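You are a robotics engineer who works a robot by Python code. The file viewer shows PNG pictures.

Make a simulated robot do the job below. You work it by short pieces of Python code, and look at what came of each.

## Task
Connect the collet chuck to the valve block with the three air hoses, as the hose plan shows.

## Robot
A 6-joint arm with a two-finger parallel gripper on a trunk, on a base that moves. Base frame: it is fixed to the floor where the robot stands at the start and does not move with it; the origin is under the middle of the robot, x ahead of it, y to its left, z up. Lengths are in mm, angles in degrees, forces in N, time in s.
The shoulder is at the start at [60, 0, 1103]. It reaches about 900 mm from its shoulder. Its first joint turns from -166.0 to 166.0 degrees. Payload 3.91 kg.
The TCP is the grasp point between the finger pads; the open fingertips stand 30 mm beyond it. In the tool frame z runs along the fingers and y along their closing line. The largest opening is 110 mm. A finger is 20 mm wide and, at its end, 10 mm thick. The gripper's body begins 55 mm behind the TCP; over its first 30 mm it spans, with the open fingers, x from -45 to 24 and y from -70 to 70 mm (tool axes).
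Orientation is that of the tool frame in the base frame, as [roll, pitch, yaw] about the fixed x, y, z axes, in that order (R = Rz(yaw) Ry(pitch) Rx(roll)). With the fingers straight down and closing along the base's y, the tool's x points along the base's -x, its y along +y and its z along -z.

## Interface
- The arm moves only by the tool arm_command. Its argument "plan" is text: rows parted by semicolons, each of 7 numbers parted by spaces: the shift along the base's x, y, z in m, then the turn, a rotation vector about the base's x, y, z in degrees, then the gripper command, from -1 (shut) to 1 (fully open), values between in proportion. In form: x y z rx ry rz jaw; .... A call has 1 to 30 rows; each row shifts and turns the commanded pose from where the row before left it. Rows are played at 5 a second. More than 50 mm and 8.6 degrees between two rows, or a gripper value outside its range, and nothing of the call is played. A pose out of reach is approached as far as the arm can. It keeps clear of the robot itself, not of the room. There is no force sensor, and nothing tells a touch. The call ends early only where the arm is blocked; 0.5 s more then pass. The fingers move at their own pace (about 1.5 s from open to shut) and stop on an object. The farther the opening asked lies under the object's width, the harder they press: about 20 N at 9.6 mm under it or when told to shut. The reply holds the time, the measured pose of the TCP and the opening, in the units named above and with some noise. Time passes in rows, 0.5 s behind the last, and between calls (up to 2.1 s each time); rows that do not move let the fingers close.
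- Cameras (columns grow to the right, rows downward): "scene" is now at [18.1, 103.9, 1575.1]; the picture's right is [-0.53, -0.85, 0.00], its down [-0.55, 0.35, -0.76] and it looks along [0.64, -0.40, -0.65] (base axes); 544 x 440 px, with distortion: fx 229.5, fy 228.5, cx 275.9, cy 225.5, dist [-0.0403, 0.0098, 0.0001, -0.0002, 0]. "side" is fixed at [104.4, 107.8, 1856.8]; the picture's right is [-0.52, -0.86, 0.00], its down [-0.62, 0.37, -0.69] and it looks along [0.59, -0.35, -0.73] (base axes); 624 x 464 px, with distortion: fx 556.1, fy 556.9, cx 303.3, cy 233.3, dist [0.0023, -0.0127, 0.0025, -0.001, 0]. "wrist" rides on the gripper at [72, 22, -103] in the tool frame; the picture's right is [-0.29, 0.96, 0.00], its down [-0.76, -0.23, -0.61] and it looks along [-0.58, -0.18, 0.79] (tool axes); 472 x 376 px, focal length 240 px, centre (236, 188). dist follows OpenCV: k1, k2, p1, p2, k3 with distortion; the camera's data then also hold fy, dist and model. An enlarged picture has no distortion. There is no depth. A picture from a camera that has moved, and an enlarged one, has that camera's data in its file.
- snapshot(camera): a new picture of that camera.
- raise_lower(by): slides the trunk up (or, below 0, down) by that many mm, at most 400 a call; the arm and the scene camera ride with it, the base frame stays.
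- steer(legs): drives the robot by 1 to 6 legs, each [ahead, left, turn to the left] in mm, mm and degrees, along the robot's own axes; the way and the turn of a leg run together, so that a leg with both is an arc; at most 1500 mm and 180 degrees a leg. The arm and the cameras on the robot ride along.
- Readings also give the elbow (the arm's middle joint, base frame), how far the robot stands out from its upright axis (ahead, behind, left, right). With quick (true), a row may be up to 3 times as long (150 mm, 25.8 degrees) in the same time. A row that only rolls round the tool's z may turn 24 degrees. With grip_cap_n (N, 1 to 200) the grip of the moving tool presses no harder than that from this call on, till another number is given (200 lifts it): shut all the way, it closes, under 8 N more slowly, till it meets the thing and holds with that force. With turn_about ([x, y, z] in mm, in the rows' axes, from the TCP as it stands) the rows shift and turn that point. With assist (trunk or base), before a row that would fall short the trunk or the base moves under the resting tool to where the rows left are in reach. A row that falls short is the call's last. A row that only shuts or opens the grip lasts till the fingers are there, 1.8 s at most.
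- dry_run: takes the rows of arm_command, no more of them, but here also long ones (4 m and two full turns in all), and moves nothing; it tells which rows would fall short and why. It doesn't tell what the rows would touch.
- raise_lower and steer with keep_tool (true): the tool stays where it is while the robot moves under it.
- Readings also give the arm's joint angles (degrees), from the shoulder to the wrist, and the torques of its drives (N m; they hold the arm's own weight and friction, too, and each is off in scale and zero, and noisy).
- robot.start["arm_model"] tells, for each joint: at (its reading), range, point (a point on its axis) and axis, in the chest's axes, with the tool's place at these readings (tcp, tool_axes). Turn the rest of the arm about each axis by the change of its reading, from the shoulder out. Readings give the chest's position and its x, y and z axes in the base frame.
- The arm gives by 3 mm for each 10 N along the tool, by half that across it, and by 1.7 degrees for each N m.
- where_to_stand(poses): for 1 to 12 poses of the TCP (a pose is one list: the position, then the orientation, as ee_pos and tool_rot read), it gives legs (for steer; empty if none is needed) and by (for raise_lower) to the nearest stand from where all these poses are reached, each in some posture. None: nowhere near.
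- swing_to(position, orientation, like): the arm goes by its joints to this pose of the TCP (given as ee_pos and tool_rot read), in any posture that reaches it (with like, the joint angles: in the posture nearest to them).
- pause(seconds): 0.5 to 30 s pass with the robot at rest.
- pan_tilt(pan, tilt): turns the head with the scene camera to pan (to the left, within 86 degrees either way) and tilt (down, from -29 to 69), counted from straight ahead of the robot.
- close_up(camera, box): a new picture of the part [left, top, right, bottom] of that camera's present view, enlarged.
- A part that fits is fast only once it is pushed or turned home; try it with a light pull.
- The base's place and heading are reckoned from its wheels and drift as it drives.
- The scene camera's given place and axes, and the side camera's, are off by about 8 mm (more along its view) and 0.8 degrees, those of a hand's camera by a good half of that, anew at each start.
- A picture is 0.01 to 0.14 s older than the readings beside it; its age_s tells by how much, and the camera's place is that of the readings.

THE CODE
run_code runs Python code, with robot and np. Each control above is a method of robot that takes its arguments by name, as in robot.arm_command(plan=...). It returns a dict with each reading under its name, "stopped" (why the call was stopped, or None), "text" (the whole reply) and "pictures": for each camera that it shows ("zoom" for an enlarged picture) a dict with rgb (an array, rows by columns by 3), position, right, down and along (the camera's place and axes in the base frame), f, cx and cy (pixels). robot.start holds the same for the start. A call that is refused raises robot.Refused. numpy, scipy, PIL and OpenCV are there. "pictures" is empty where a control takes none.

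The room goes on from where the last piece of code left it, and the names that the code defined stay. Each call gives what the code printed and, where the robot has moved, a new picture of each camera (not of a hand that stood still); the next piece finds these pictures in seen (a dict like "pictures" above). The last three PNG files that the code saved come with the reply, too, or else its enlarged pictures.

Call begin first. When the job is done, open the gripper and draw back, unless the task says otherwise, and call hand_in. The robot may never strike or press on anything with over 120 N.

Request:
begin()

```text
The code runs in /workdir/runs/start0.
clock: 0.0
ee_pos: [208.5, -257.4, 1302.1]
tool_rot: [-179.9, 0.0, 179.9]
finger_gap: 110.1
joint angles: [60.0, -1.0, 0.0, 78.7, 0.0, 102.3, -60.0]
joint torques: [0.55, -6.18, -0.18, -7.32, -0.04, 0.04, 0.08]
elbow: [40.6, 31.3, 1467.0]
trunk travel left (down, up): [-543.0, 47.0]
robot x, y, heading: [0.3, -3.9, -0.1]
stands out: [296.0, 296.0, 296.0, 328.0]
chest position: [-0.5, -0.4, 1102.5]
chest axes: [[1.0, 0.0, 0.0001], [0.0, 1.0, -0.0001], [-0.0001, 0.0001, 1.0]]
head pan, tilt: [-32.1, 40.9]
at 0 s; pictures: scene, wrist, side
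```

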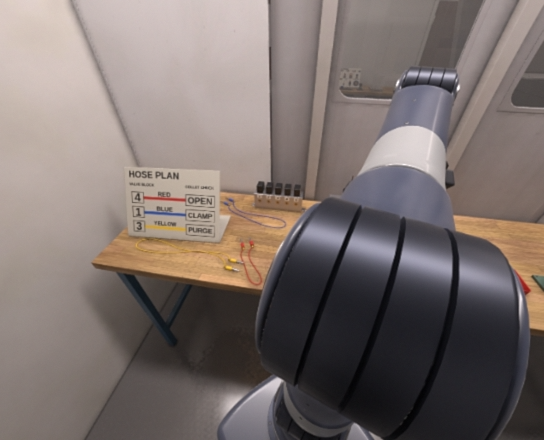

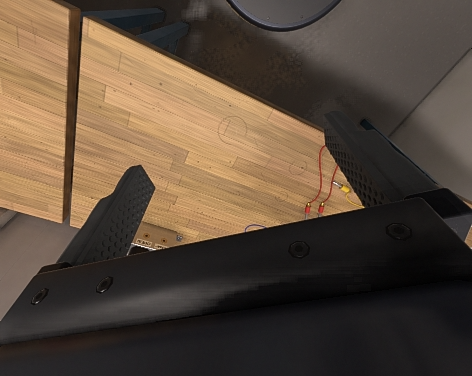

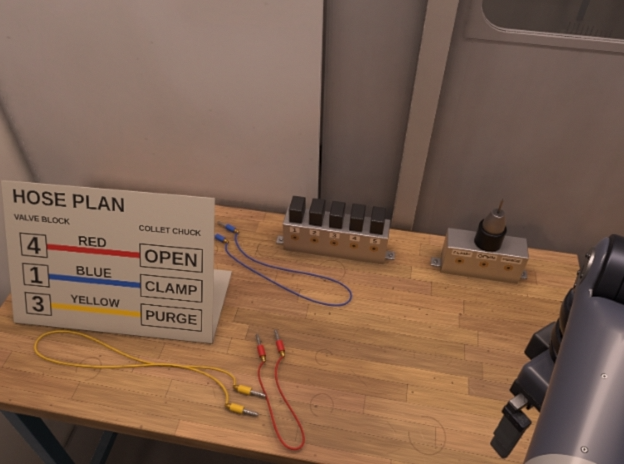

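```python
import numpy as np, cv2
from PIL import Image
print(robot.start.keys())
print(robot.start['arm_model'])
for k,v in robot.start['pictures'].items():
    print(k,{kk:vv for kk,vv in v.items() if kk!='rgb'})
def cu(cam,box,name):
    r=robot.close_up(camera=cam,box=box)
    p=r['pictures']['zoom']
    Image.fromarray(p['rgb']).save(name)
    print(name,p['rgb'].shape,{kk:vv for kk,vv in p.items() if kk!='rgb'})
    return p
z1=cu('side',[270,180,410,285],'z1.png')
z2=cu('side',[415,190,545,290],'z2.png')
z3=cu('side',[200,315,330,430],'z3.png')
```

```text
dict_keys(['stopped', 'text', 'clock', 'ee_pos', 'tool_rot', 'finger_gap', 'joint angles', 'joint torques', 'elbow', 'trunk travel left (down, up)', 'robot x, y, heading', 'stands out', 'chest position', 'chest axes', 'head pan, tilt', 'pictures', 'arm_model'])
{'at': [60.03, -1.05, 0.0, 78.71, 0.0, 102.33, -60.03], 'range': [[-164.0, 164.0], [-84.0, 118.0], [0.0, 0.0], [2.0, 152.0], [-164.0, 164.0], [-115.0, 115.0], [-172.0, 172.0]], 'point': [[60.1, -0.1, -165.5], [60.1, -0.1, 0.2], [59.1, 1.6, 109.3], [41.8, 31.6, 363.6], [97.5, -64.9, 357.2], [209.0, -258.3, 406.0], [209.0, -258.3, 336.0]], 'axis': [[-0.0001, 0.0001, -1.0], [0.8663, 0.4996, 0.0], [0.0, 0.0, 0.0], [0.8663, 0.4996, 0.0], [0.4881, -0.8463, 0.2135], [0.8663, 0.4996, -0.0001], [-0.0001, 0.0, -1.0]], 'slides': [False, False, False, False, False, False, False], 'tcp': [209.0, -258.3, 201.0], 'tool_axes': [[-1.0, 0.0, 0.0001], [0.0, 1.0, 0.0], [-0.0001, 0.0, -1.0]]}
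scene {'position': array([  18.1,  103.9, 1575.1]), 'right': array([-0.5315, -0.8471,  0.    ]), 'down': array([-0.5544,  0.3478, -0.7561]), 'along': array([ 0.6405, -0.4019, -0.6544]), 'f': 229.5, 'cx': 275.9, 'cy': 225.5, 'fy': 228.5, 'dist': array([-0.0403,  0.0098,  0.0001, -0.0002,  0.    ]), 'model': 'radial', 'age_s': 0.05}
wrist {'position': array([ 136.8, -235.7, 1406.5]), 'right': array([2.896e-01, 9.572e-01, 7.000e-04]), 'down': array([ 0.7593, -0.2301,  0.6086]), 'along': array([ 0.5827, -0.1757, -0.7935]), 'f': 239.9, 'cx': 236.0, 'cy': 188.0, 'age_s': 0.031}
side {'position': array([ 104.4,  107.8, 1856.8]), 'right': array([-0.5161, -0.8565,  0.    ]), 'down': array([-0.6221,  0.3749, -0.6873]), 'along': array([ 0.5887, -0.3547, -0.7264]), 'f': 556.1, 'cx': 303.3, 'cy': 233.3, 'fy': 556.9, 'dist': array([ 0.0023, -0.0127,  0.0025, -0.001 ,  0.    ]), 'model': 'radial', 'age_s': 0.032}
z1.png (458, 624, 3) {'position': array([ 104.4,  107.8, 1856.8]), 'right': array([-0.5161, -0.8565,  0.    ]), 'down': array([-0.6221,  0.3749, -0.6873]), 'along': array([ 0.5887, -0.3547, -0.7264]), 'f': 2429.5, 'cx': 151.2, 'cy': 232.9, 'age_s': 0.032}
z2.png (458, 624, 3) {'position': array([ 104.4,  107.8, 1856.8]), 'right': array([-0.5161, -0.8565,  0.    ]), 'down': array([-0.6221,  0.3749, -0.6873]), 'along': array([ 0.5887, -0.3547, -0.7264]), 'f': 2546.2, 'cx': -498.3, 'cy': 199.3, 'age_s': 0.032}
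z3.png (458, 624, 3) {'position': array([ 104.4,  107.8, 1856.8]), 'right': array([-0.5161, -0.8565,  0.    ]), 'down': array([-0.6221,  0.3749, -0.6873]), 'along': array([ 0.5887, -0.3547, -0.7264]), 'f': 2225.5, 'cx': 464.8, 'cy': -325.8, 'age_s': 0.032}
at 0 s; pictures: z1.png, z2.png, z3.png
```

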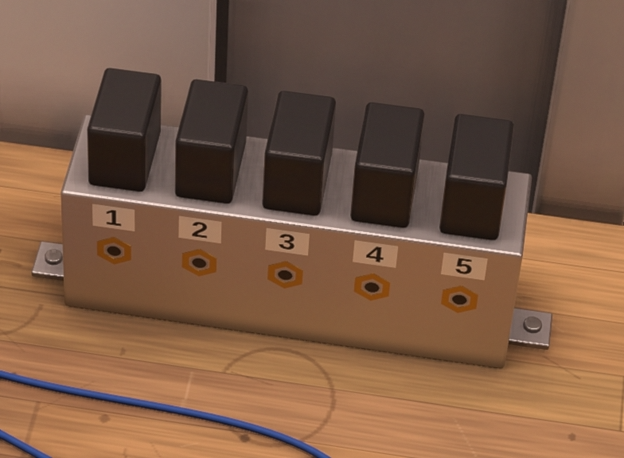

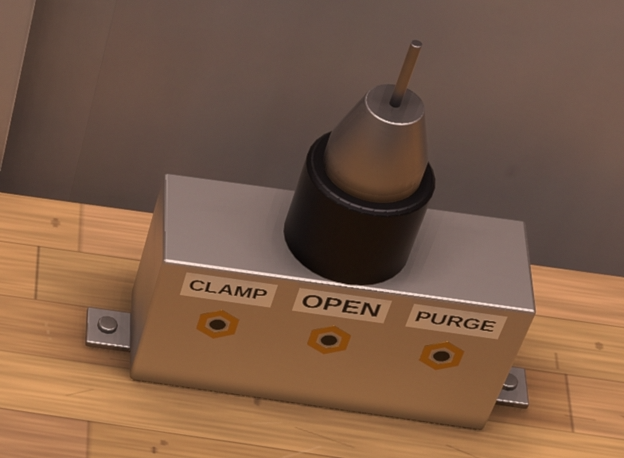

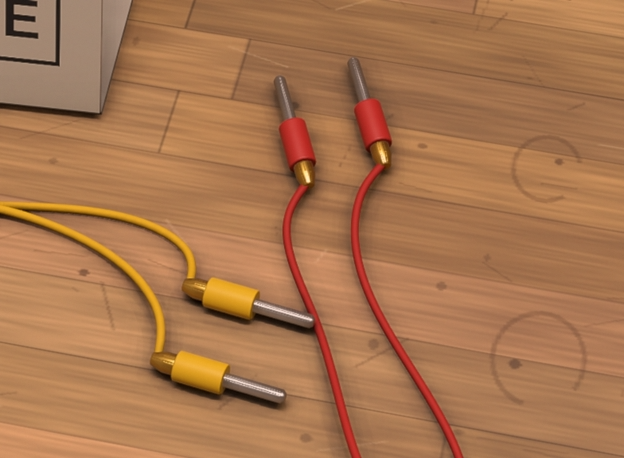

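```python
z4=cu('side',[195,200,295,280],'z4.png')
z5=cu('scene',[215,165,315,245],'z5.png')
z6=cu('scene',[200,225,290,295],'z6.png')
```

```text
z4.png (458, 624, 3) {'position': array([ 104.4,  107.8, 1856.8]), 'right': array([-0.5161, -0.8565,  0.    ]), 'down': array([-0.6221,  0.3749, -0.6873]), 'along': array([ 0.5887, -0.3547, -0.7264]), 'f': 3191.4, 'cx': 646.3, 'cy': 190.8, 'age_s': 0.032}
z5.png (442, 544, 3) {'position': array([  18.1,  103.9, 1575.1]), 'right': array([-0.5315, -0.8471,  0.    ]), 'down': array([-0.5544,  0.3478, -0.7561]), 'along': array([ 0.6405, -0.4019, -0.6544]), 'f': 1242.5, 'cx': 331.4, 'cy': 332.8, 'age_s': 0.05}
z6.png (442, 544, 3) {'position': array([  18.1,  103.9, 1575.1]), 'right': array([-0.5315, -0.8471,  0.    ]), 'down': array([-0.5544,  0.3478, -0.7561]), 'along': array([ 0.6405, -0.4019, -0.6544]), 'f': 1377.9, 'cx': 458.8, 'cy': 11.1, 'age_s': 0.05}
at 0 s; pictures: z4.png, z5.png, z6.png
```

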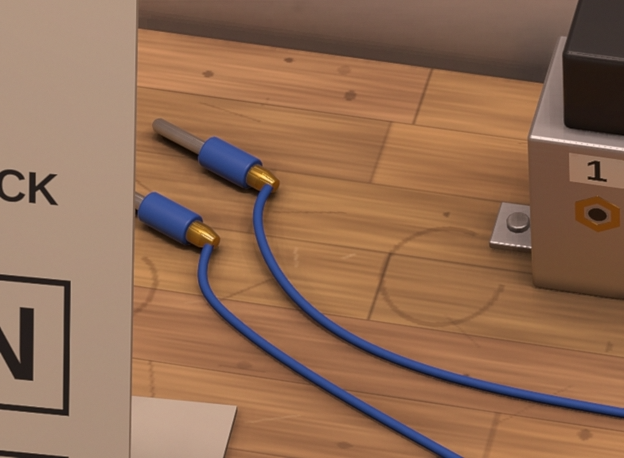

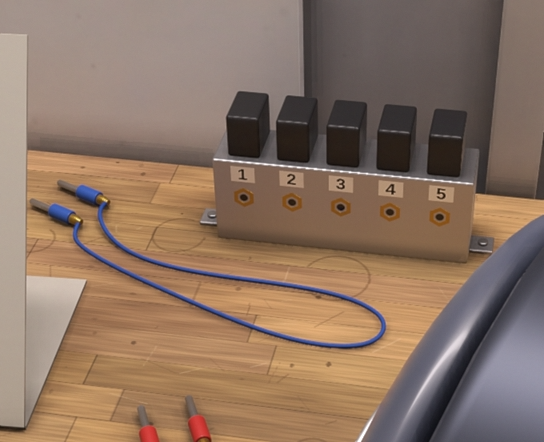

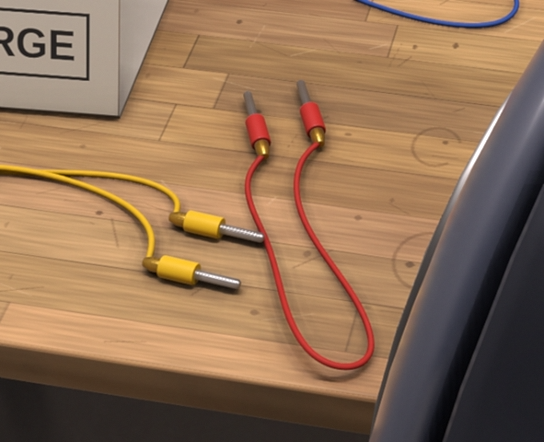

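```python
from scipy.spatial.transform import Rotation as Rot
np.set_printoptions(precision=2,suppress=True,linewidth=160)
def ray(p,u,v):
    fy=p.get('fy',p['f'])
    x=(u-p['cx'])/p['f']; y=(v-p['cy'])/fy
    if 'dist' in p and p['dist'] is not None:
        K=np.array([[p['f'],0,p['cx']],[0,fy,p['cy']],[0,0,1]])
        x,y=cv2.undistortPoints(np.array([[[u,v]]],float),K,np.array(p['dist'],float))[0,0]
    d=np.array(p['right'])*x+np.array(p['down'])*y+np.array(p['along'])
    return np.array(p['position'],float),d/np.linalg.norm(d)
def tri(*rs):
    A=np.zeros((3,3));b=np.zeros(3)
    for o,d in rs:
        M=np.eye(3)-np.outer(d,d);A+=M;b+=M@o
    X=np.linalg.solve(A,b)
    return X,[round(float(np.linalg.norm(np.cross(X-o,d))),2) for o,d in rs]
def onz(p,u,v,z):
    o,d=ray(p,u,v);return o+d*(z-o[2])/d[2]
def proj(p,X):
    X=np.array(X,float)-p['position']
    c=np.array([X@p['right'],X@p['down'],X@p['along']])
    return np.array([p['cx']+p['f']*c[0]/c[2],p['cy']+p.get('fy',p['f'])*c[1]/c[2]])
for n,a,b in [('p1',(114,251),(244,198)),('p2',(199,263),(292,202)),('p3',(285,275),(341,207)),('p4',(372,287),(390,212)),('p5',(459,299),(440,217)),('bolt R',(533,323),(484,242)),('boltL',(53,256),(213,214)),('cornerR',(503,366),(467,262))]:
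    print(n,tri(ray(z1,*a),ray(z5,*b)))
for n,a,b in [('r1tip',(280,77),(248,92)),('r2tip',(353,60),(301,82)),('r1 end',(307,184),(263,154)),('y1tip',(313,322),(262,238)),('y2tip',(284,397),(239,286)),('y2end',(153,359),(145,263))]:
    print(n,tri(ray(z3,*a),ray(z6,*b)))
for n,a,b in [('b1tip',(155,124),(58,183)),('b1end',(277,186),(107,203)),('b2end',(217,241),(81,221))]:
    print(n,tri(ray(z4,*a),ray(z5,*b)))
```

```text
p1 (array([ 859.31, -326.78,  923.13]), [2.24, 2.24])
p2 (array([ 826.53, -358.74,  926.26]), [2.05, 2.05])
p3 (array([ 796.33, -392.4 ,  926.21]), [1.94, 1.94])
p4 (array([ 766.1 , -425.8 ,  926.36]), [1.55, 1.55])
p5 (array([ 736.24, -459.5 ,  926.17]), [1.58, 1.58])
bolt R (array([ 733.5 , -511.5 ,  879.53]), [1.51, 1.51])
boltL (array([ 909.46, -317.51,  878.36]), [2.85, 2.85])
cornerR (array([ 717.75, -479.91,  879.18]), [1.57, 1.57])
r1tip (array([ 692.02, -139.44,  892.41]), [2.77, 2.77])
r2tip (array([ 682.46, -176.55,  891.16]), [2.71, 2.71])
r1 end (array([ 628.25, -120.78,  896.7 ]), [2.59, 2.59])
y1tip (array([562.44, -88.33, 897.42]), [2.38, 2.38])
y2tip (array([538.29, -60.38, 894.25]), [2.64, 2.64])
y2end (array([586.25, -17.95, 893.49]), [3.21, 3.21])
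b1tip (array([1043.15, -213.19,  874.98]), [2.92, 2.92])
b1end (array([ 979.25, -239.27,  879.13]), [1.84, 1.84])
b2end (array([ 961.11, -203.68,  882.06]), [2.67, 2.67])
at 0 s; pictures: none, as the robot has not moved
```

```python
def projv(p,X):
    X=np.array(X,float)-p['position']
    c=np.stack([X@p['right'],X@p['down'],X@p['along']],-1)
    x=c[...,0]/c[...,2];y=c[...,1]/c[...,2]
    if 'dist' in p and p['dist'] is not None:
        k1,k2,p1,p2,k3=p['dist'];r2=x*x+y*y
        k=1+k1*r2+k2*r2**2+k3*r2**3
        x,y=x*k+2*p1*x*y+p2*(r2+2*x*x), y*k+p1*(r2+2*y*y)+2*p2*x*y
    u=p['cx']+p['f']*x;v=p['cy']+p.get('fy',p['f'])*y
    bad=c[...,2]<=1
    u=np.where(bad,-1e4,u);v=np.where(bad,-1e4,v)
    return u,v
def topmap(p,z,x0,x1,y0,y1,s=1.0,grid=100):
    xs=np.arange(x1,x0,-s);ys=np.arange(y1,y0,-s)
    Y,X=np.meshgrid(ys,xs)
    u,v=projv(p,np.stack([X,Y,np.full_like(X,z)],-1))
    im=cv2.remap(np.ascontiguousarray(p['rgb']),u.astype(np.float32),v.astype(np.float32),cv2.INTER_CUBIC)
    for gx in range(int(np.ceil(x0/grid))*grid,int(x1),grid):
        r=int((x1-gx)/s);cv2.line(im,(0,r),(8,r),(255,255,255),1);cv2.putText(im,str(gx),(10,r+4),0,0.35,(255,255,255),1)
        for gy in range(int(np.ceil(y0/grid))*grid,int(y1),grid):
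            c=int((y1-gy)/s);cv2.drawMarker(im,(c,r),(0,255,255),0,5,1)
    for gy in range(int(np.ceil(y0/grid))*grid,int(y1),grid):
        c=int((y1-gy)/s);cv2.putText(im,str(gy),(c-12,10),0,0.35,(255,255,255),1)
    return im
P0=robot.start['pictures']
Image.fromarray(topmap(P0['scene'],885.,-300.,1400.,-1200.,600.,2.)).save('m1.png')
Image.fromarray(topmap(P0['side'],885.,-300.,1400.,-1200.,600.,2.)).save('m2.png')
Image.fromarray(topmap(P0['wrist'],885.,-300.,1400.,-1200.,600.,2.)).save('m3.png')
for n,uv in [('clamp',(217,324)),('open',(328,340)),('purge',(441,356))]:
    print(n,onz(z2,*uv,926))
```

```text
clamp [ 610.48 -598.76  926.  ]
open [ 575.46 -637.37  926.  ]
purge [ 540.34 -676.36  926.  ]
at 0 s; pictures: m1.png, m2.png, m3.png
```

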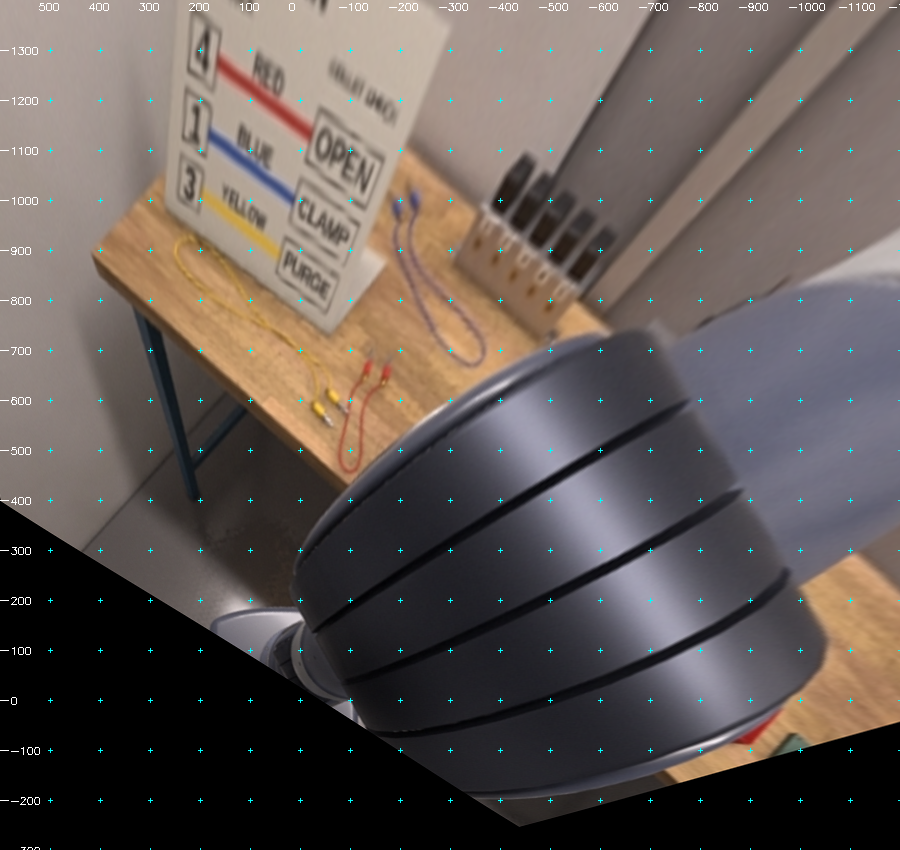

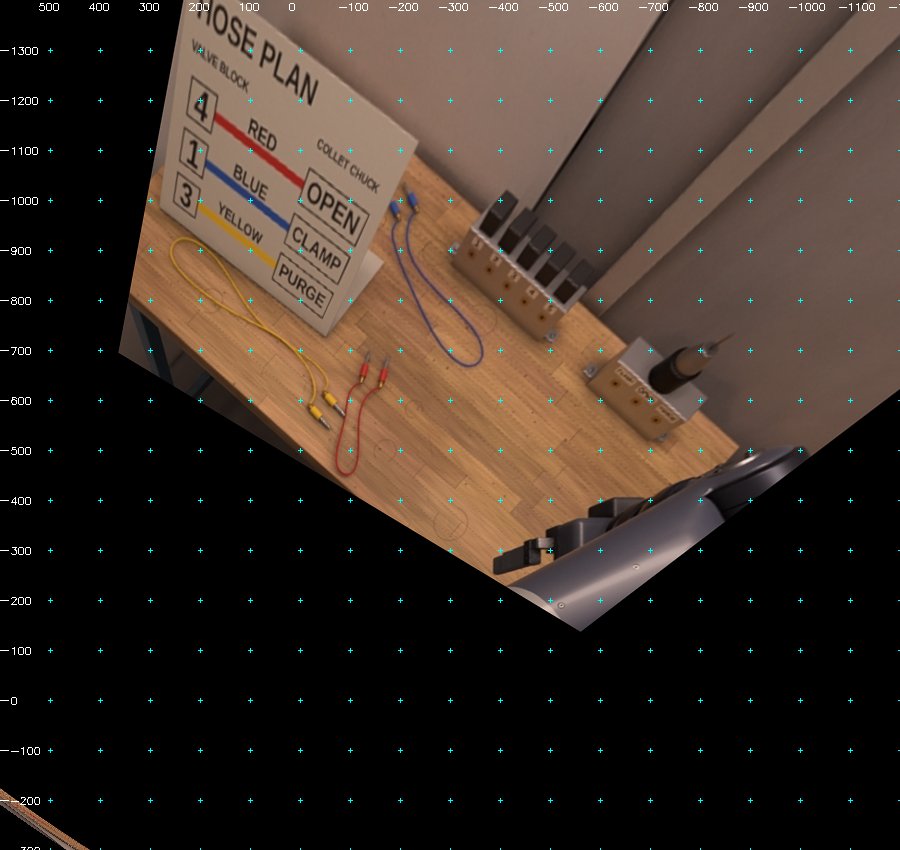

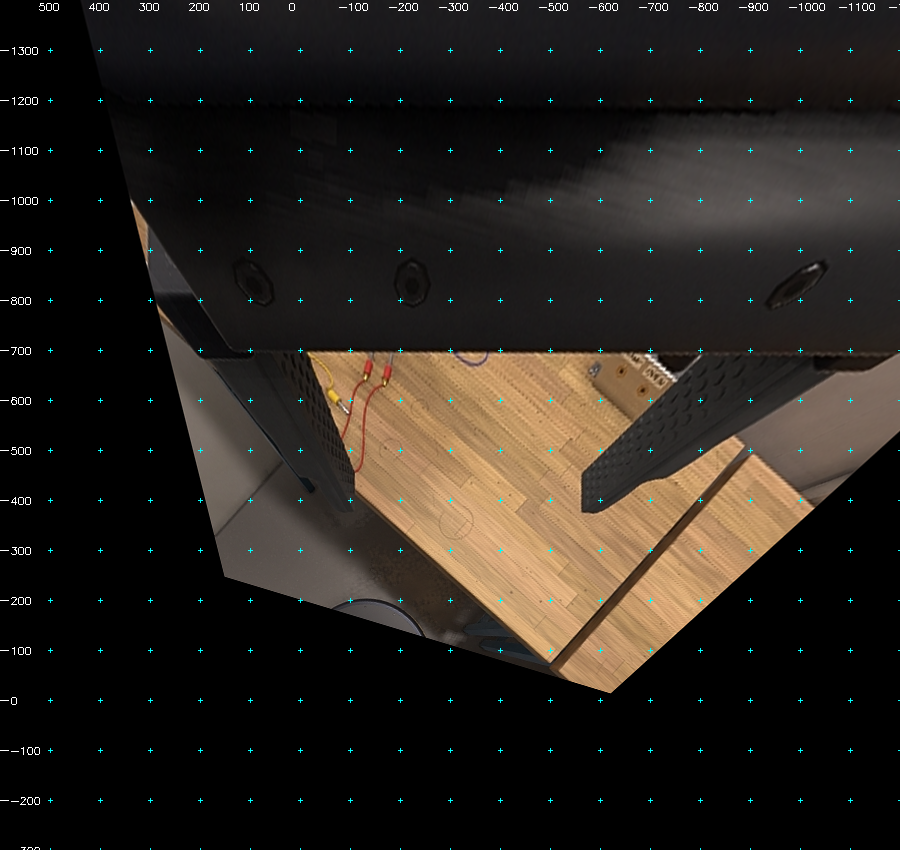

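```python
r=robot.steer(legs=[[0,0,-41.7]])
print(r['text'])
r=robot.pan_tilt(pan=0,tilt=62)
print(r['text'])
```

```text
clock: 2.2
ee_pos: [-19.9, -330.9, 1303.6]
tool_rot: [-180.0, 0.0, 137.8]
finger_gap: 110.1
joint angles: [60.1, -1.0, 0.0, 78.7, 0.0, 102.3, -60.1]
joint torques: [0.14, -6.58, -0.31, -7.44, -0.11, 0.03, 0.11]
elbow: [51.7, -2.3, 1467.1]
trunk travel left (down, up): [-543.0, 47.0]
robot x, y, heading: [0.6, -0.7, -42.1]
stands out: [296.0, 296.0, 296.0, 328.0]
chest position: [-0.4, -0.3, 1102.5]
chest axes: [[0.7409, -0.6716, 0.0001], [0.6716, 0.7409, -0.0001], [0.0, 0.0001, 1.0]]
head pan, tilt: [-32.1, 40.9]
clock: 3.6
ee_pos: [-19.4, -330.9, 1303.6]
tool_rot: [180.0, 0.0, 137.9]
finger_gap: 110.1
joint angles: [60.0, -1.0, 0.0, 78.7, 0.0, 102.3, -60.0]
joint torques: [0.53, -6.26, -0.15, -7.37, -0.04, 0.05, 0.07]
elbow: [51.7, -2.3, 1467.1]
trunk travel left (down, up): [-543.0, 47.0]
robot x, y, heading: [0.6, -0.7, -42.0]
stands out: [296.0, 296.0, 296.0, 328.0]
chest position: [-0.4, -0.3, 1102.5]
chest axes: [[0.7417, -0.6707, 0.0001], [0.6707, 0.7417, -0.0001], [0.0, 0.0001, 1.0]]
head pan, tilt: [0.0, 62.0]
at 4 s; pictures: scene, wrist, side
```

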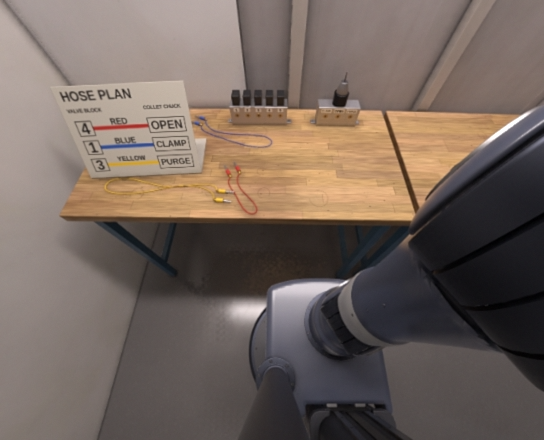

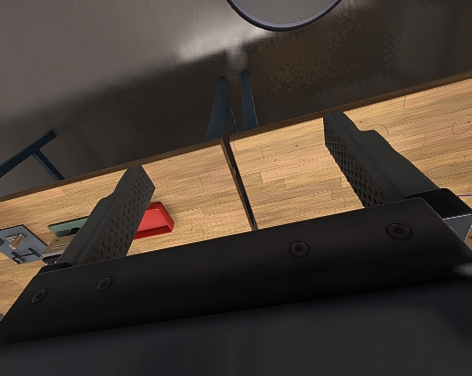

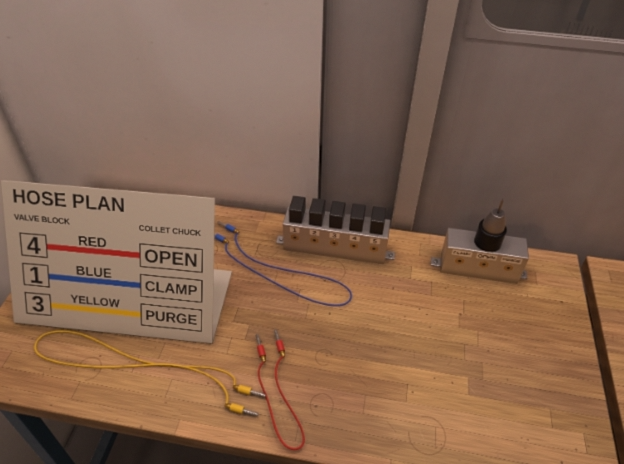

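```python
S1=dict(seen)
print({k:v for k,v in seen['scene'].items() if k!='rgb'})
YAW=-41.8
RT=Rot.from_euler('z',YAW,degrees=True).as_matrix()  # table->base
def B(v): return RT@np.array(v,float)
def T(v): return RT.T@np.array(v,float)
for z in (800,880,940): print(T(onz(seen['scene'],300,281,z)))
print(T(onz(seen['scene'],300,221,885)))
r=robot.steer(legs=[[135,140,0]])
print(r['text'])
```

```text
{'position': array([ 109.4,  107.5, 1544.9]), 'right': array([-0.67, -0.74,  0.  ]), 'down': array([-0.66,  0.59, -0.47]), 'along': array([ 0.35, -0.31, -0.88]), 'f': 229.5, 'cx': 275.9, 'cy': 225.5, 'fy': 228.5, 'dist': array([-0.04,  0.01,  0.  , -0.  ,  0.  ]), 'model': 'radial', 'age_s': 0.043}
[199.27  73.43 800.  ]
[178.93  81.99 880.  ]
[163.68  88.4  940.  ]
[376.94  71.92 885.  ]
clock: 5.4
ee_pos: [174.7, -319.5, 1303.9]
tool_rot: [180.0, 0.0, 137.6]
finger_gap: 110.1
joint angles: [60.0, -1.0, 0.0, 78.7, 0.0, 102.3, -60.0]
joint torques: [0.39, -6.62, -0.32, -7.18, -0.07, 0.04, 0.08]
elbow: [244.6, 7.9, 1466.3]
trunk travel left (down, up): [-543.0, 47.0]
robot x, y, heading: [193.4, 11.0, -42.0]
stands out: [296.0, 296.0, 296.0, 328.0]
chest position: [194.6, 12.3, 1102.4]
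chest axes: [[0.7379, -0.6749, 0.0], [0.6749, 0.7379, -0.0002], [0.0001, 0.0002, 1.0]]
head pan, tilt: [0.1, 62.0]
at 5 s; pictures: scene, wrist, side
```

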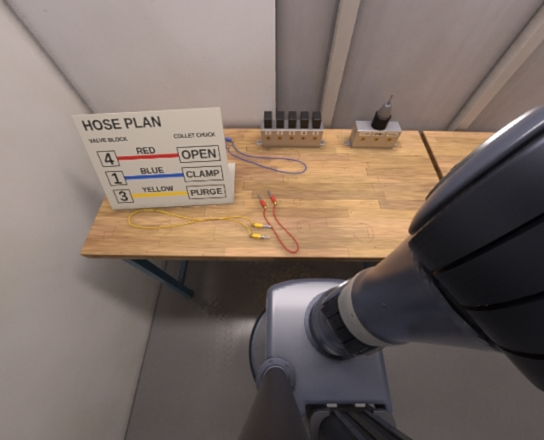

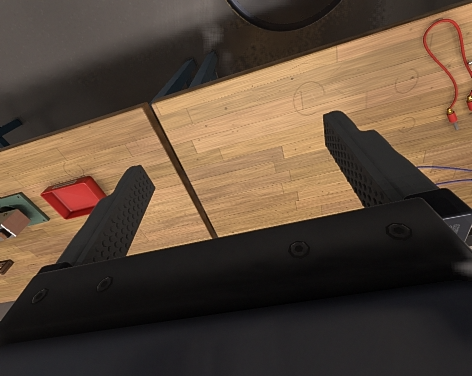

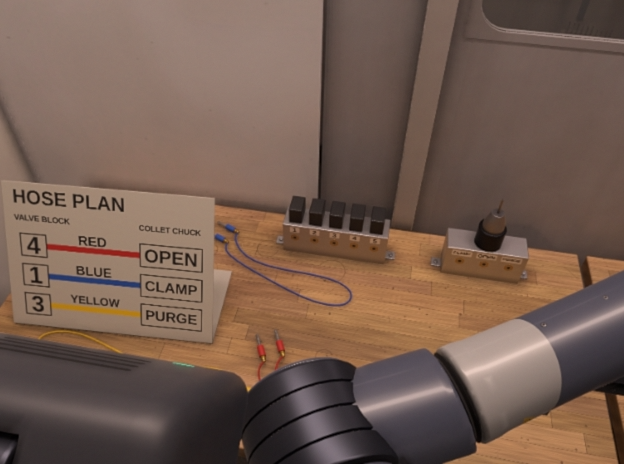

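```python
LAST={'r':r}; JAW=[1.0]
def upd(r):
    LAST['r']=r; return r
def pose(r=None):
    r=r or LAST['r']
    return T(r['ee_pos']), RT.T@Rot.from_euler('xyz',r['tool_rot'],degrees=True).as_matrix()
def ori(psi,al,roll=0):
    p=np.radians(psi);a=np.radians(al)
    d=np.array([np.cos(p),np.sin(p),0]);Z=np.array([0,0,1.])
    z=d*np.sin(a)-Z*np.cos(a);x=-(d*np.cos(a)+Z*np.sin(a));y=np.cross(z,x)
    R=np.stack([x,y,z],1)
    return Rot.from_rotvec(d*np.radians(roll)).as_matrix()@R
def desc(R):
    y=R[:,1];psi=np.degrees(np.arctan2(-y[0],y[1]));d=np.array([np.cos(np.radians(psi)),np.sin(np.radians(psi)),0])
    roll=np.degrees(np.arcsin(y[2]))
    R2=Rot.from_rotvec(-d*np.radians(roll)).as_matrix()@R
    return np.array([psi,np.degrees(np.arctan2(R2[:,2]@d,-R2[2,2])),roll])
def jaw(g): return float(np.clip(g/55.-1,-1,1))
CMD={}
def sync():
    CMD['p'],CMD['R']=pose()
def rows_to(p0,R0,p,R,step,astep,j):
    dp=B(np.array(p,float)-p0); rv=B(Rot.from_matrix(R@R0.T).as_rotvec(degrees=True))
    n=int(max(1,np.ceil(np.linalg.norm(dp)/step),np.ceil(np.linalg.norm(rv)/astep)))
    return [' '.join('%.6f'%x for x in list(dp/n/1000)+list(rv/n))+' %.4f'%j]*n
def show(r=None):
    r=r or LAST['r'];p,R=pose(r)
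    print('pos',p,'ori',desc(R),'gap',r['finger_gap'],'q',r['joint angles'],'stop',r['stopped'], 'err',p-CMD['p'] if 'p' in CMD else None)
def play(rows,**kw):
    for i in range(0,len(rows),30):
        r=upd(robot.arm_command(plan='; '.join(rows[i:i+30]),**kw))
        if r['stopped']:
            print('STOPPED',r['text']); sync(); return r
    return r
def path(wps,step=40,astep=7,gap=None,verbose=True,**kw):
    if gap is not None: JAW[0]=jaw(gap)
    rows=[];p0,R0=CMD['p'],CMD['R']
    for p,R in wps:
        R=R0 if R is None else R
        p=p0 if p is None else np.array(p,float)
        rows+=rows_to(p0,R0,p,R,step,astep,JAW[0]);p0,R0=p,R
    CMD['p'],CMD['R']=p0,R0
    r=play(rows,**kw)
    if verbose: show(r)
    return r
def go(p=None,R=None,**kw): return path([(p,R)],**kw)
def dry(wps):
    rows=[];p0,R0=CMD['p'],CMD['R']
    for p,R in wps:
        R=R0 if R is None else R
        rows+=rows_to(p0,R0,p,R,1000,90,JAW[0]);p0,R0=np.array(p,float),R
    print(robot.dry_run(plan='; '.join(rows))['text'])
sync();show()
dry([((500,0,1200),ori(-20,10)),((620,235,1050),ori(0,25)),((800,235,950),ori(0,25)),((800,330,950),ori(0,25)),((800,-150,950),ori(0,25))])
```

```text
pos [ 343.19 -121.74 1303.9 ] ori [-0.6  0.   0. ] gap 110.1 q [60.0, -1.0, 0.0, 78.7, 0.0, 102.3, -60.0] stop None err [0. 0. 0.]
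every row is in reach
at 5 s; pictures: scene, wrist, side
```

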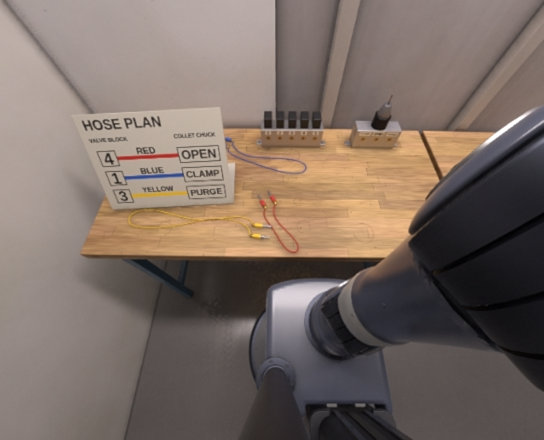

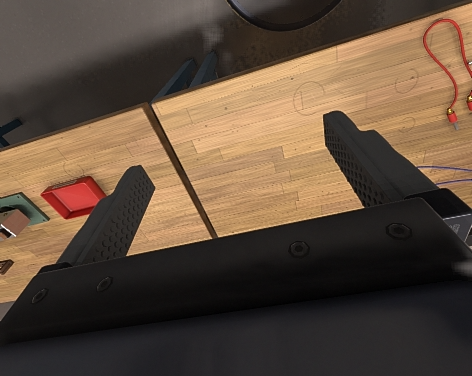

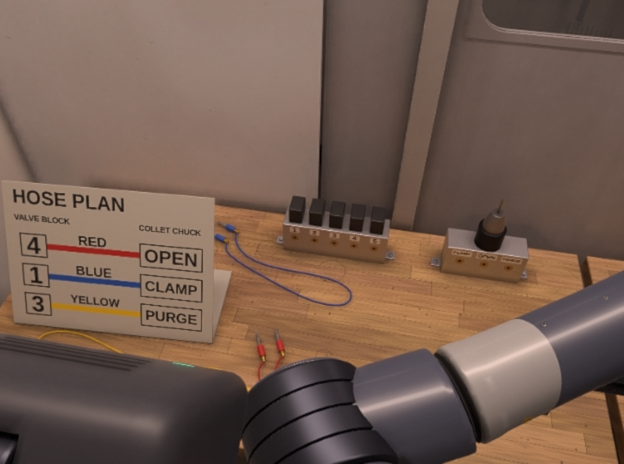

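```python
path([((520,0,1220),ori(0,10)),((700,235,1040),ori(0,25))])
print(LAST['r']['text'])
```

```text
pos [ 699.33  235.05 1039.8 ] ori [ 0.02 25.   -0.18] gap 110.1 q [-13.8, 30.4, 0.0, 92.2, -10.4, 33.4, 20.6] stop None err [-0.67  0.05 -0.2 ]
clock: 9.6
ee_pos: [678.0, -290.9, 1039.8]
tool_rot: [-179.8, 25.0, 138.3]
finger_gap: 110.1
joint angles: [-13.8, 30.4, 0.0, 92.2, -10.4, 33.4, 20.6]
joint torques: [1.02, -15.83, -0.25, -6.11, -0.03, -0.34, 0.03]
elbow: [375.9, -104.0, 1433.0]
joints allow a turn about the tool's z of: [150.0, -190.0]
trunk travel left (down, up): [-543.0, 47.0]
robot x, y, heading: [193.4, 11.0, -42.0]
stands out: [583.0, 296.0, 296.0, 296.0]
chest position: [196.3, 11.6, 1102.6]
chest axes: [[0.7379, -0.6749, -0.0007], [0.6749, 0.7379, -0.0007], [0.001, 0.0, 1.0]]
head pan, tilt: [0.1, 62.0]
at 10 s; pictures: scene, wrist, side
```

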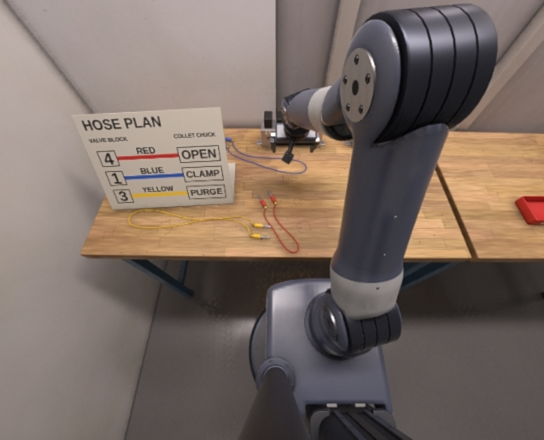

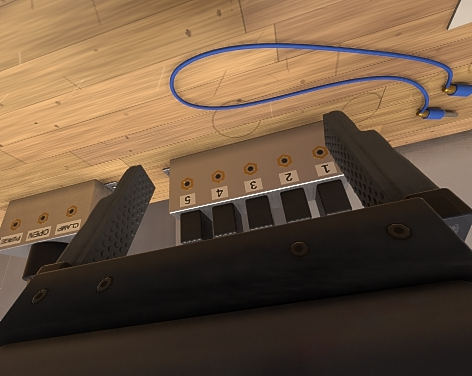

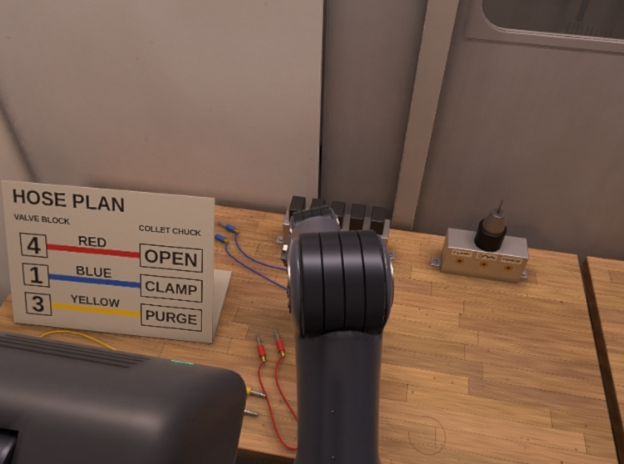

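```python
def toT(p):
    q=dict(p)
    for k in ('position','right','down','along'): q[k]=T(p[k])
    return q
def zoom(box,cam='wrist'):
    r=robot.close_up(camera=cam,box=[int(round(x)) for x in box])
    q=toT(r['pictures']['zoom']); q['r']={k:v for k,v in r.items() if k!='pictures'}
    return q
def snap(cam='wrist'):
    r=robot.snapshot(camera=cam)
    q=toT(r['pictures'][cam]); q['r']={k:v for k,v in r.items() if k!='pictures'}
    return q
def save(p,name,flip=False,sc=1):
    im=p['rgb'] if isinstance(p,dict) else p
    if flip: im=im[::-1,::-1]
    if sc!=1: im=cv2.resize(np.ascontiguousarray(im),None,fx=sc,fy=sc,interpolation=cv2.INTER_CUBIC)
    Image.fromarray(np.ascontiguousarray(im)).save(name)
np.set_printoptions(precision=4)
for i in range(5):
    q=zoom([170,110,340,245]);print(q['position'],q['along'],q['right'],q['f'],q['cx'],q['cy'],q['rgb'].shape)
print(q['r'])
save(q,'a.png')
q2=zoom([215,140,290,200]);save(q2,'b.png');print(q2['f'])
for i in range(5):
    r=robot.pause(seconds=0.5);print(r['ee_pos'],r['tool_rot'],r['joint angles'],r['joint torques'])
np.set_printoptions(precision=2)
```

```text
[ 589.8272  256.3986 1102.8   ] [ 0.8633 -0.1783 -0.4723] [0.2638 0.957  0.1208] 666.2 183.2 217.2 (376, 472, 3)
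[ 589.8272  256.3986 1102.8   ] [ 0.8633 -0.1783 -0.4723] [0.2638 0.957  0.1208] 666.2 183.2 217.2 (376, 472, 3)
[ 589.8272  256.3986 1102.8   ] [ 0.8633 -0.1783 -0.4723] [0.2638 0.957  0.1208] 666.2 183.2 217.2 (376, 472, 3)
[ 589.8272  256.3986 1102.8   ] [ 0.8633 -0.1783 -0.4723] [0.2638 0.957  0.1208] 666.2 183.2 217.2 (376, 472, 3)
[ 589.8272  256.3986 1102.8   ] [ 0.8633 -0.1783 -0.4723] [0.2638 0.957  0.1208] 666.2 183.2 217.2 (376, 472, 3)
{'stopped': None, 'text': '2.78 times; it has an f, cx and cy of its own', '2.78 times; it has an f, cx and cy of its own': ''}
1503.7
[677.7, -290.9, 1039.9] [-179.8, 25.0, 138.3] [-13.8, 30.3, 0.0, 92.2, -10.4, 33.4, 20.6] [0.5, -15.16, -0.28, -6.37, -0.12, -0.42, 0.08]
[677.7, -290.9, 1039.9] [-179.8, 25.0, 138.3] [-13.8, 30.3, 0.0, 92.2, -10.4, 33.5, 20.6] [0.51, -15.31, -0.18, -6.26, -0.12, -0.42, 0.08]
[677.7, -290.9, 1039.9] [-179.8, 25.0, 138.3] [-13.8, 30.3, 0.0, 92.2, -10.4, 33.5, 20.6] [0.59, -15.38, -0.32, -6.13, -0.12, -0.41, 0.07]
[677.7, -290.9, 1039.9] [-179.8, 25.0, 138.3] [-13.8, 30.3, 0.0, 92.2, -10.4, 33.5, 20.6] [0.59, -15.47, -0.37, -6.19, -0.12, -0.41, 0.09]
[677.7, -290.9, 1039.9] [-179.8, 25.0, 138.3] [-13.8, 30.3, 0.0, 92.2, -10.4, 33.5, 20.6] [0.46, -15.43, -0.29, -6.19, -0.11, -0.43, 0.08]
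at 12 s; pictures: scene, wrist, side, a.png, b.png
```

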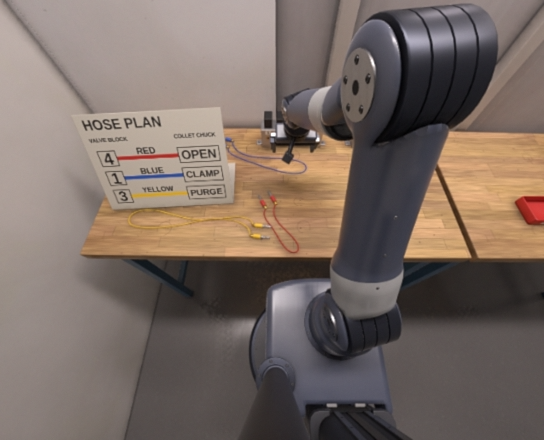

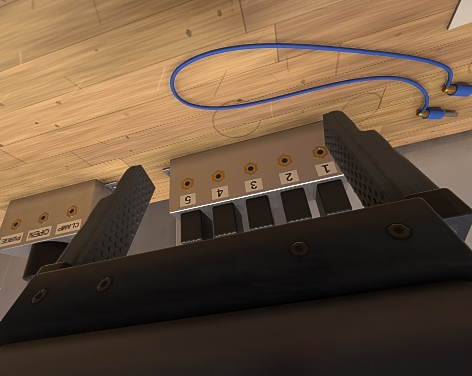

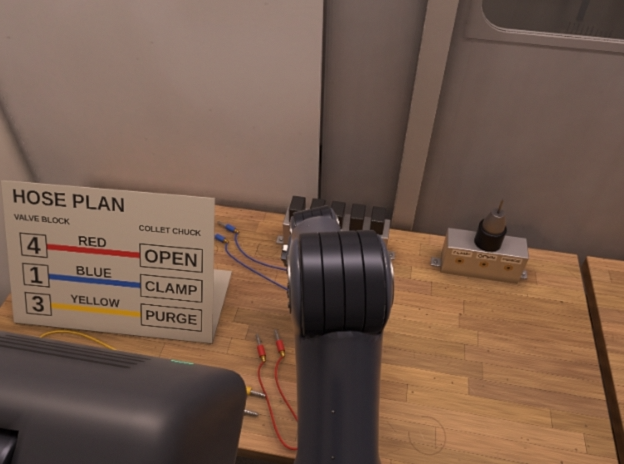

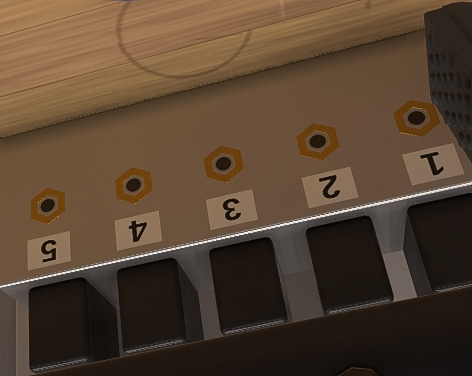

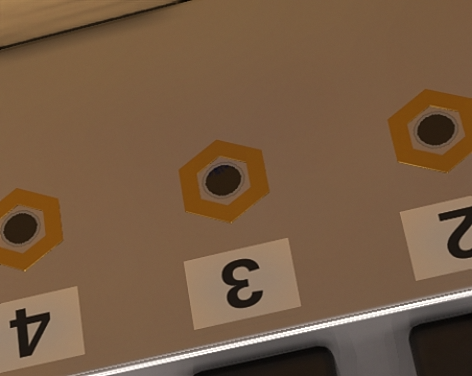

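```python
def holes(p,rmin=4,rmax=80):
    im=p['rgb'].astype(np.float32);g=cv2.GaussianBlur(im[...,0],(0,0),0.8)
    hsv=cv2.cvtColor(p['rgb'],cv2.COLOR_RGB2HSV)
    out=[]
    for th in (60,75,90):
        m=(g<th).astype(np.uint8)
        cs,_=cv2.findContours(m,cv2.RETR_LIST,cv2.CHAIN_APPROX_NONE)
        for c in cs:
            if len(c)<14: continue
            (cx,cy),(a,b),ang=cv2.fitEllipse(c);A=cv2.contourArea(c)
            if not(rmin<max(a,b)/2<rmax) or min(a,b)/max(a,b)<0.45 or abs(A/(np.pi*a*b/4)-1)>0.05: continue
            t=np.linspace(0,2*np.pi,48,endpoint=False);ca,sa=np.cos(np.radians(ang)),np.sin(np.radians(ang))
            def ring(k):
                ex,ey=k*a/2*np.cos(t),k*b/2*np.sin(t)
                return (cx+ex*ca-ey*sa).astype(np.float32),(cy+ex*sa+ey*ca).astype(np.float32)
            u,v=ring(1.95)
            if u.min()<0 or v.min()<0 or u.max()>g.shape[1]-1 or v.max()>g.shape[0]-1: continue
            s=hsv[v.astype(int),u.astype(int)]
            if np.mean((s[:,1]>165)&(s[:,0]>8)&(s[:,0]<28))<0.75: continue
            # subpixel edge
            ks=np.linspace(0.75,1.25,51);U=np.array([ring(k)[0] for k in ks]);V=np.array([ring(k)[1] for k in ks])
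            pr=cv2.remap(g,U,V,cv2.INTER_LINEAR);gr=np.gradient(pr,axis=0);gr=cv2.GaussianBlur(gr,(1,7),0)
            i=gr.argmax(0);pts=np.stack([U[i,np.arange(48)],V[i,np.arange(48)]],1)
            (cx2,cy2),(a2,b2),_=cv2.fitEllipse(pts)
            if all(np.hypot(cx2-o[0],cy2-o[1])>5 for o in out): out.append((cx2,cy2,max(a2,b2),min(a2,b2)))
    return out
print(holes(q2),holes(q))
PORT={'1':(855,327,926),'2':(855,282,926),'3':(855,237,926),'4':(855,192,926),'5':(855,147,926),'CLAMP':(853,-42,926),'OPEN':(853,-93,926),'PURGE':(853,-146,926)}
PORT={k:np.array(v,float) for k,v in PORT.items()}
for h in holes(q):
    o,d=ray(q,h[0],h[1]);print(o+d*(855-o[0])/d[0])
```

```text
[(222.9590606689453, 179.8540802001953, 35.765323638916016, 29.492929458618164), (435.5336608886719, 129.3843536376953, 37.522117614746094, 30.058006286621094)] [(47.15927505493164, 205.03713989257812, 14.833595275878906, 11.822243690490723), (133.02157592773438, 184.6033935546875, 15.441065788269043, 12.685796737670898), (223.02108764648438, 163.18682861328125, 15.489253997802734, 12.82170581817627), (317.3114318847656, 140.97152709960938, 16.283411026000977, 13.093368530273438), (416.03240966796875, 117.50782775878906, 17.0070743560791, 13.639962196350098)]
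[855.   134.14 933.11]
[855.   179.27 933.79]
[855.   224.19 934.46]
[855.   268.8  935.24]
[855.   313.07 935.92]
at 12 s; pictures: none, as the robot has not moved
```

```python
for k,t,z in [('1',313,936),('2',269,935),('3',224,934.5),('4',179,934),('5',134,933)]: PORT[k]=np.array([855,t,z],float)
for k in ('CLAMP','OPEN','PURGE'): PORT[k]=PORT[k]+np.array([0,-13,5])
def toolpose(): return pose(LAST['r'])
def visible(u,v):
    return 20<u<452 and 20<v<265-(u-40)*0.2-8
OBS=[]
def observe(keys=None,tag=None,keep=True,tol=14):
    r=upd(robot.pause(seconds=0.5))
    s=snap();res=[]
    for k in (keys or PORT):
        u,v=proj(s,PORT[k])
        if not visible(u,v) or (PORT[k]-s['position'])@s['along']<30: continue
        bx=np.clip(u-39,0,472-78);by=np.clip(v-31,0,376-62)
        q=zoom([bx,by,bx+78,by+62]);pu=proj(q,PORT[k])
        dist=(PORT[k]-q['position'])@q['along']
        hs=[h for h in holes(q) if np.hypot(h[0]-pu[0],h[1]-pu[1])<tol*q['f']/dist]
        if len(hs)!=1: continue
        h=hs[0]
        o=dict(k=k,x=(h[0]-q['cx'])/q['f'],y=(h[1]-q['cy'])/q['f'],f=q['f'],pos=q['position'],Rc=np.stack([q['right'],q['down'],q['along']],1),dia=h[2]/q['f']*dist,tag=tag,tool=pose(r))
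        res.append(o)
    if keep: OBS.extend(res)
    print(tag,[(o['k'],round(o['dia'],1)) for o in res])
    return res
observe(tag=0)
V=[((740,225,990),ori(0,25)),((750,300,1000),ori(-25,25)),((750,150,1000),ori(25,25)),((720,225,1000),ori(0,38)),((770,225,1010),ori(0,10)),((700,100,1040),ori(0,25)),
   ((740,-105,990),ori(0,25)),((750,-30,1000),ori(-25,25)),((750,-170,1000),ori(25,25)),((770,-105,1010),ori(0,10)),((700,-105,1040),ori(0,25))]
dry(V)
```

```text
0 [('1', np.float64(7.8)), ('2', np.float64(7.6)), ('3', np.float64(7.5)), ('4', np.float64(7.4)), ('5', np.float64(7.5)), ('CLAMP', np.float64(8.1)), ('OPEN', np.float64(8.3))]
every row is in reach
at 13 s; pictures: scene, wrist, side, 035_zoom.png, 036_zoom.png, 037_zoom.png
```

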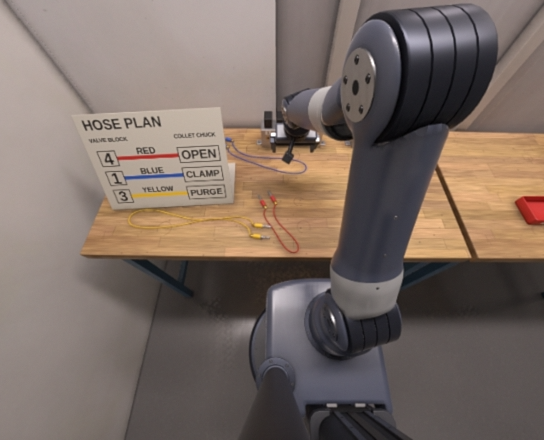

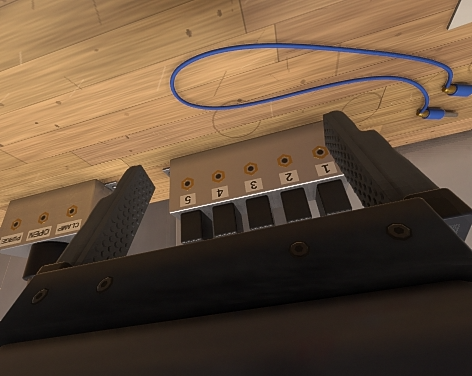

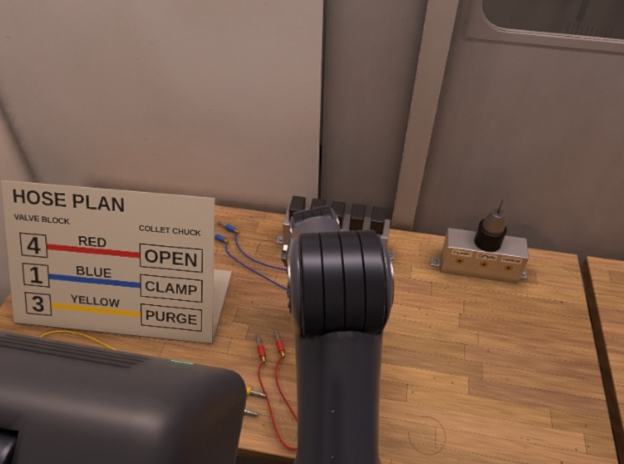

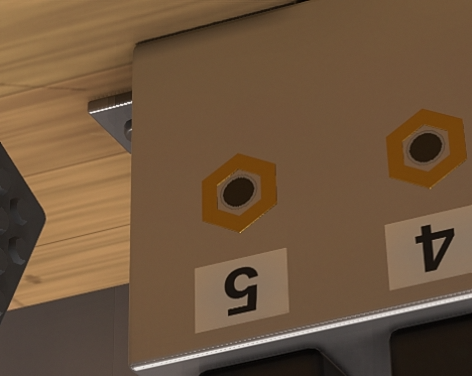

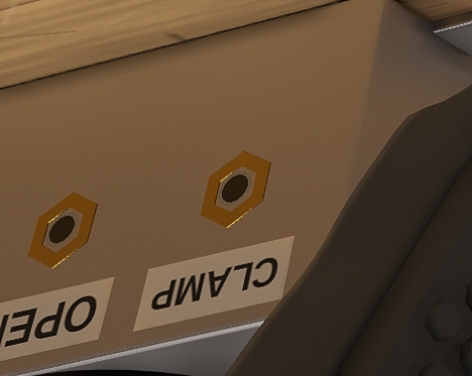

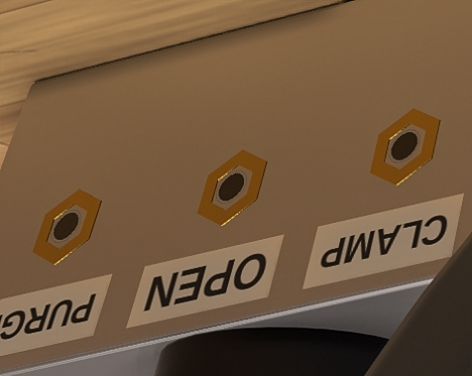

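```python
for i,(p,R) in enumerate(V):
    r=go(p,R)
    if r['stopped']: break
    observe(tag=i+1)
save(snap(),'a.png',flip=True)
```

```text
pos [740.47 223.54 990.4 ] ori [ 0.06 24.9  -0.09] gap 110.1 q [-11.3, 40.2, 0.0, 86.4, -9.6, 29.2, 18.1] stop None err [ 0.47 -1.46  0.4 ]
1 [('2', np.float64(7.7)), ('3', np.float64(7.4)), ('4', np.float64(7.5)), ('5', np.float64(7.6)), ('CLAMP', np.float64(8.4))]
pos [ 750.88  299.52 1000.6 ] ori [-25.24  25.1   -0.09] gap 110.1 q [-23.4, 45.3, 0.0, 74.5, -26.1, 45.9, 64.0] stop None err [ 0.88 -0.48  0.6 ]
2 [('1', np.float64(7.9)), ('2', np.float64(7.5)), ('3', np.float64(7.4)), ('4', np.float64(7.4)), ('5', np.float64(7.5))]
pos [ 750.78  148.39 1000.3 ] ori [24.84 25.3   0.09] gap 110.1 q [2.7, 40.3, 0.0, 83.8, 20.8, 35.0, -43.1] stop None err [ 0.78 -1.61  0.3 ]
3 [('2', np.float64(7.5)), ('3', np.float64(7.4)), ('4', np.float64(7.4)), ('5', np.float64(7.6))]
pos [718.88 223.83 998.9 ] ori [-0.12 38.2  -0.16] gap 110.1 q [-12.9, 35.2, 0.0, 99.2, -43.7, 11.3, 53.0] stop None err [-1.12 -1.17 -1.1 ]
4 [('2', np.float64(7.6)), ('3', np.float64(7.5)), ('4', np.float64(7.4)), ('5', np.float64(7.5)), ('CLAMP', np.float64(7.7)), ('OPEN', np.float64(7.9))]
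pos [ 768.87  223.58 1009.3 ] ori [-0.02 10.   -0.1 ] gap 110.1 q [-9.8, 47.1, 0.0, 66.2, -2.1, 56.9, 10.2] stop None err [-1.13 -1.42 -0.7 ]
5 [('2', np.float64(7.8)), ('3', np.float64(7.5)), ('4', np.float64(7.5)), ('5', np.float64(7.7))]
pos [ 702.94   99.58 1041.3 ] ori [-0.04 24.9  -0.09] gap 110.1 q [4.6, 29.5, 0.0, 93.3, 4.0, 32.5, -8.2] stop None err [ 2.94 -0.42  1.3 ]
6 [('1', np.float64(9.0)), ('2', np.float64(8.6)), ('4', np.float64(7.9)), ('5', np.float64(7.7)), ('PURGE', np.float64(8.0))]
pos [ 740.01 -105.11  989.3 ] ori [-0.  24.8 -0. ] gap 110.1 q [27.4, 46.6, 0.0, 74.5, 18.7, 38.1, -40.8] stop None err [ 0.01 -0.11 -0.7 ]
7 [('CLAMP', np.float64(7.9)), ('OPEN', np.float64(7.6)), ('PURGE', np.float64(7.6))]
pos [ 751.8   -30.98 1000.2 ] ori [-24.93  25.2   -0.27] gap 110.1 q [14.8, 42.4, 0.0, 79.9, -7.7, 33.0, 15.0] stop None err [ 1.8  -0.98  0.2 ]
8 [('CLAMP', np.float64(7.7)), ('OPEN', np.float64(7.5)), ('PURGE', np.float64(7.6))]
pos [ 750.44 -171.84  998.4 ] ori [25. 25. -0.] gap 110.1 q [35.4, 55.4, 0.0, 55.5, 25.6, 59.0, -72.5] stop None err [ 0.44 -1.84 -1.6 ]
9 [('5', np.float64(8.3)), ('CLAMP', np.float64(7.7)), ('OPEN', np.float64(7.5)), ('PURGE', np.float64(7.6))]
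pos [ 769.26 -106.46 1008.9 ] ori [-0.2 10.   0. ] gap 110.1 q [23.8, 54.0, 0.0, 53.4, 4.6, 63.5, -25.9] stop None err [-0.74 -1.46 -1.1 ]
10 [('CLAMP', np.float64(7.9)), ('OPEN', np.float64(7.6)), ('PURGE', np.float64(7.6))]
pos [ 700.62 -106.66 1039.4 ] ori [-0.04 24.7  -0.09] gap 110.1 q [29.6, 37.7, 0.0, 80.1, 18.1, 41.8, -41.5] stop None err [ 0.62 -1.66 -0.6 ]
11 [('CLAMP', np.float64(7.8)), ('OPEN', np.float64(7.6)), ('PURGE', np.float64(7.6))]
at 35 s; pictures: scene, wrist, side, a.png
```

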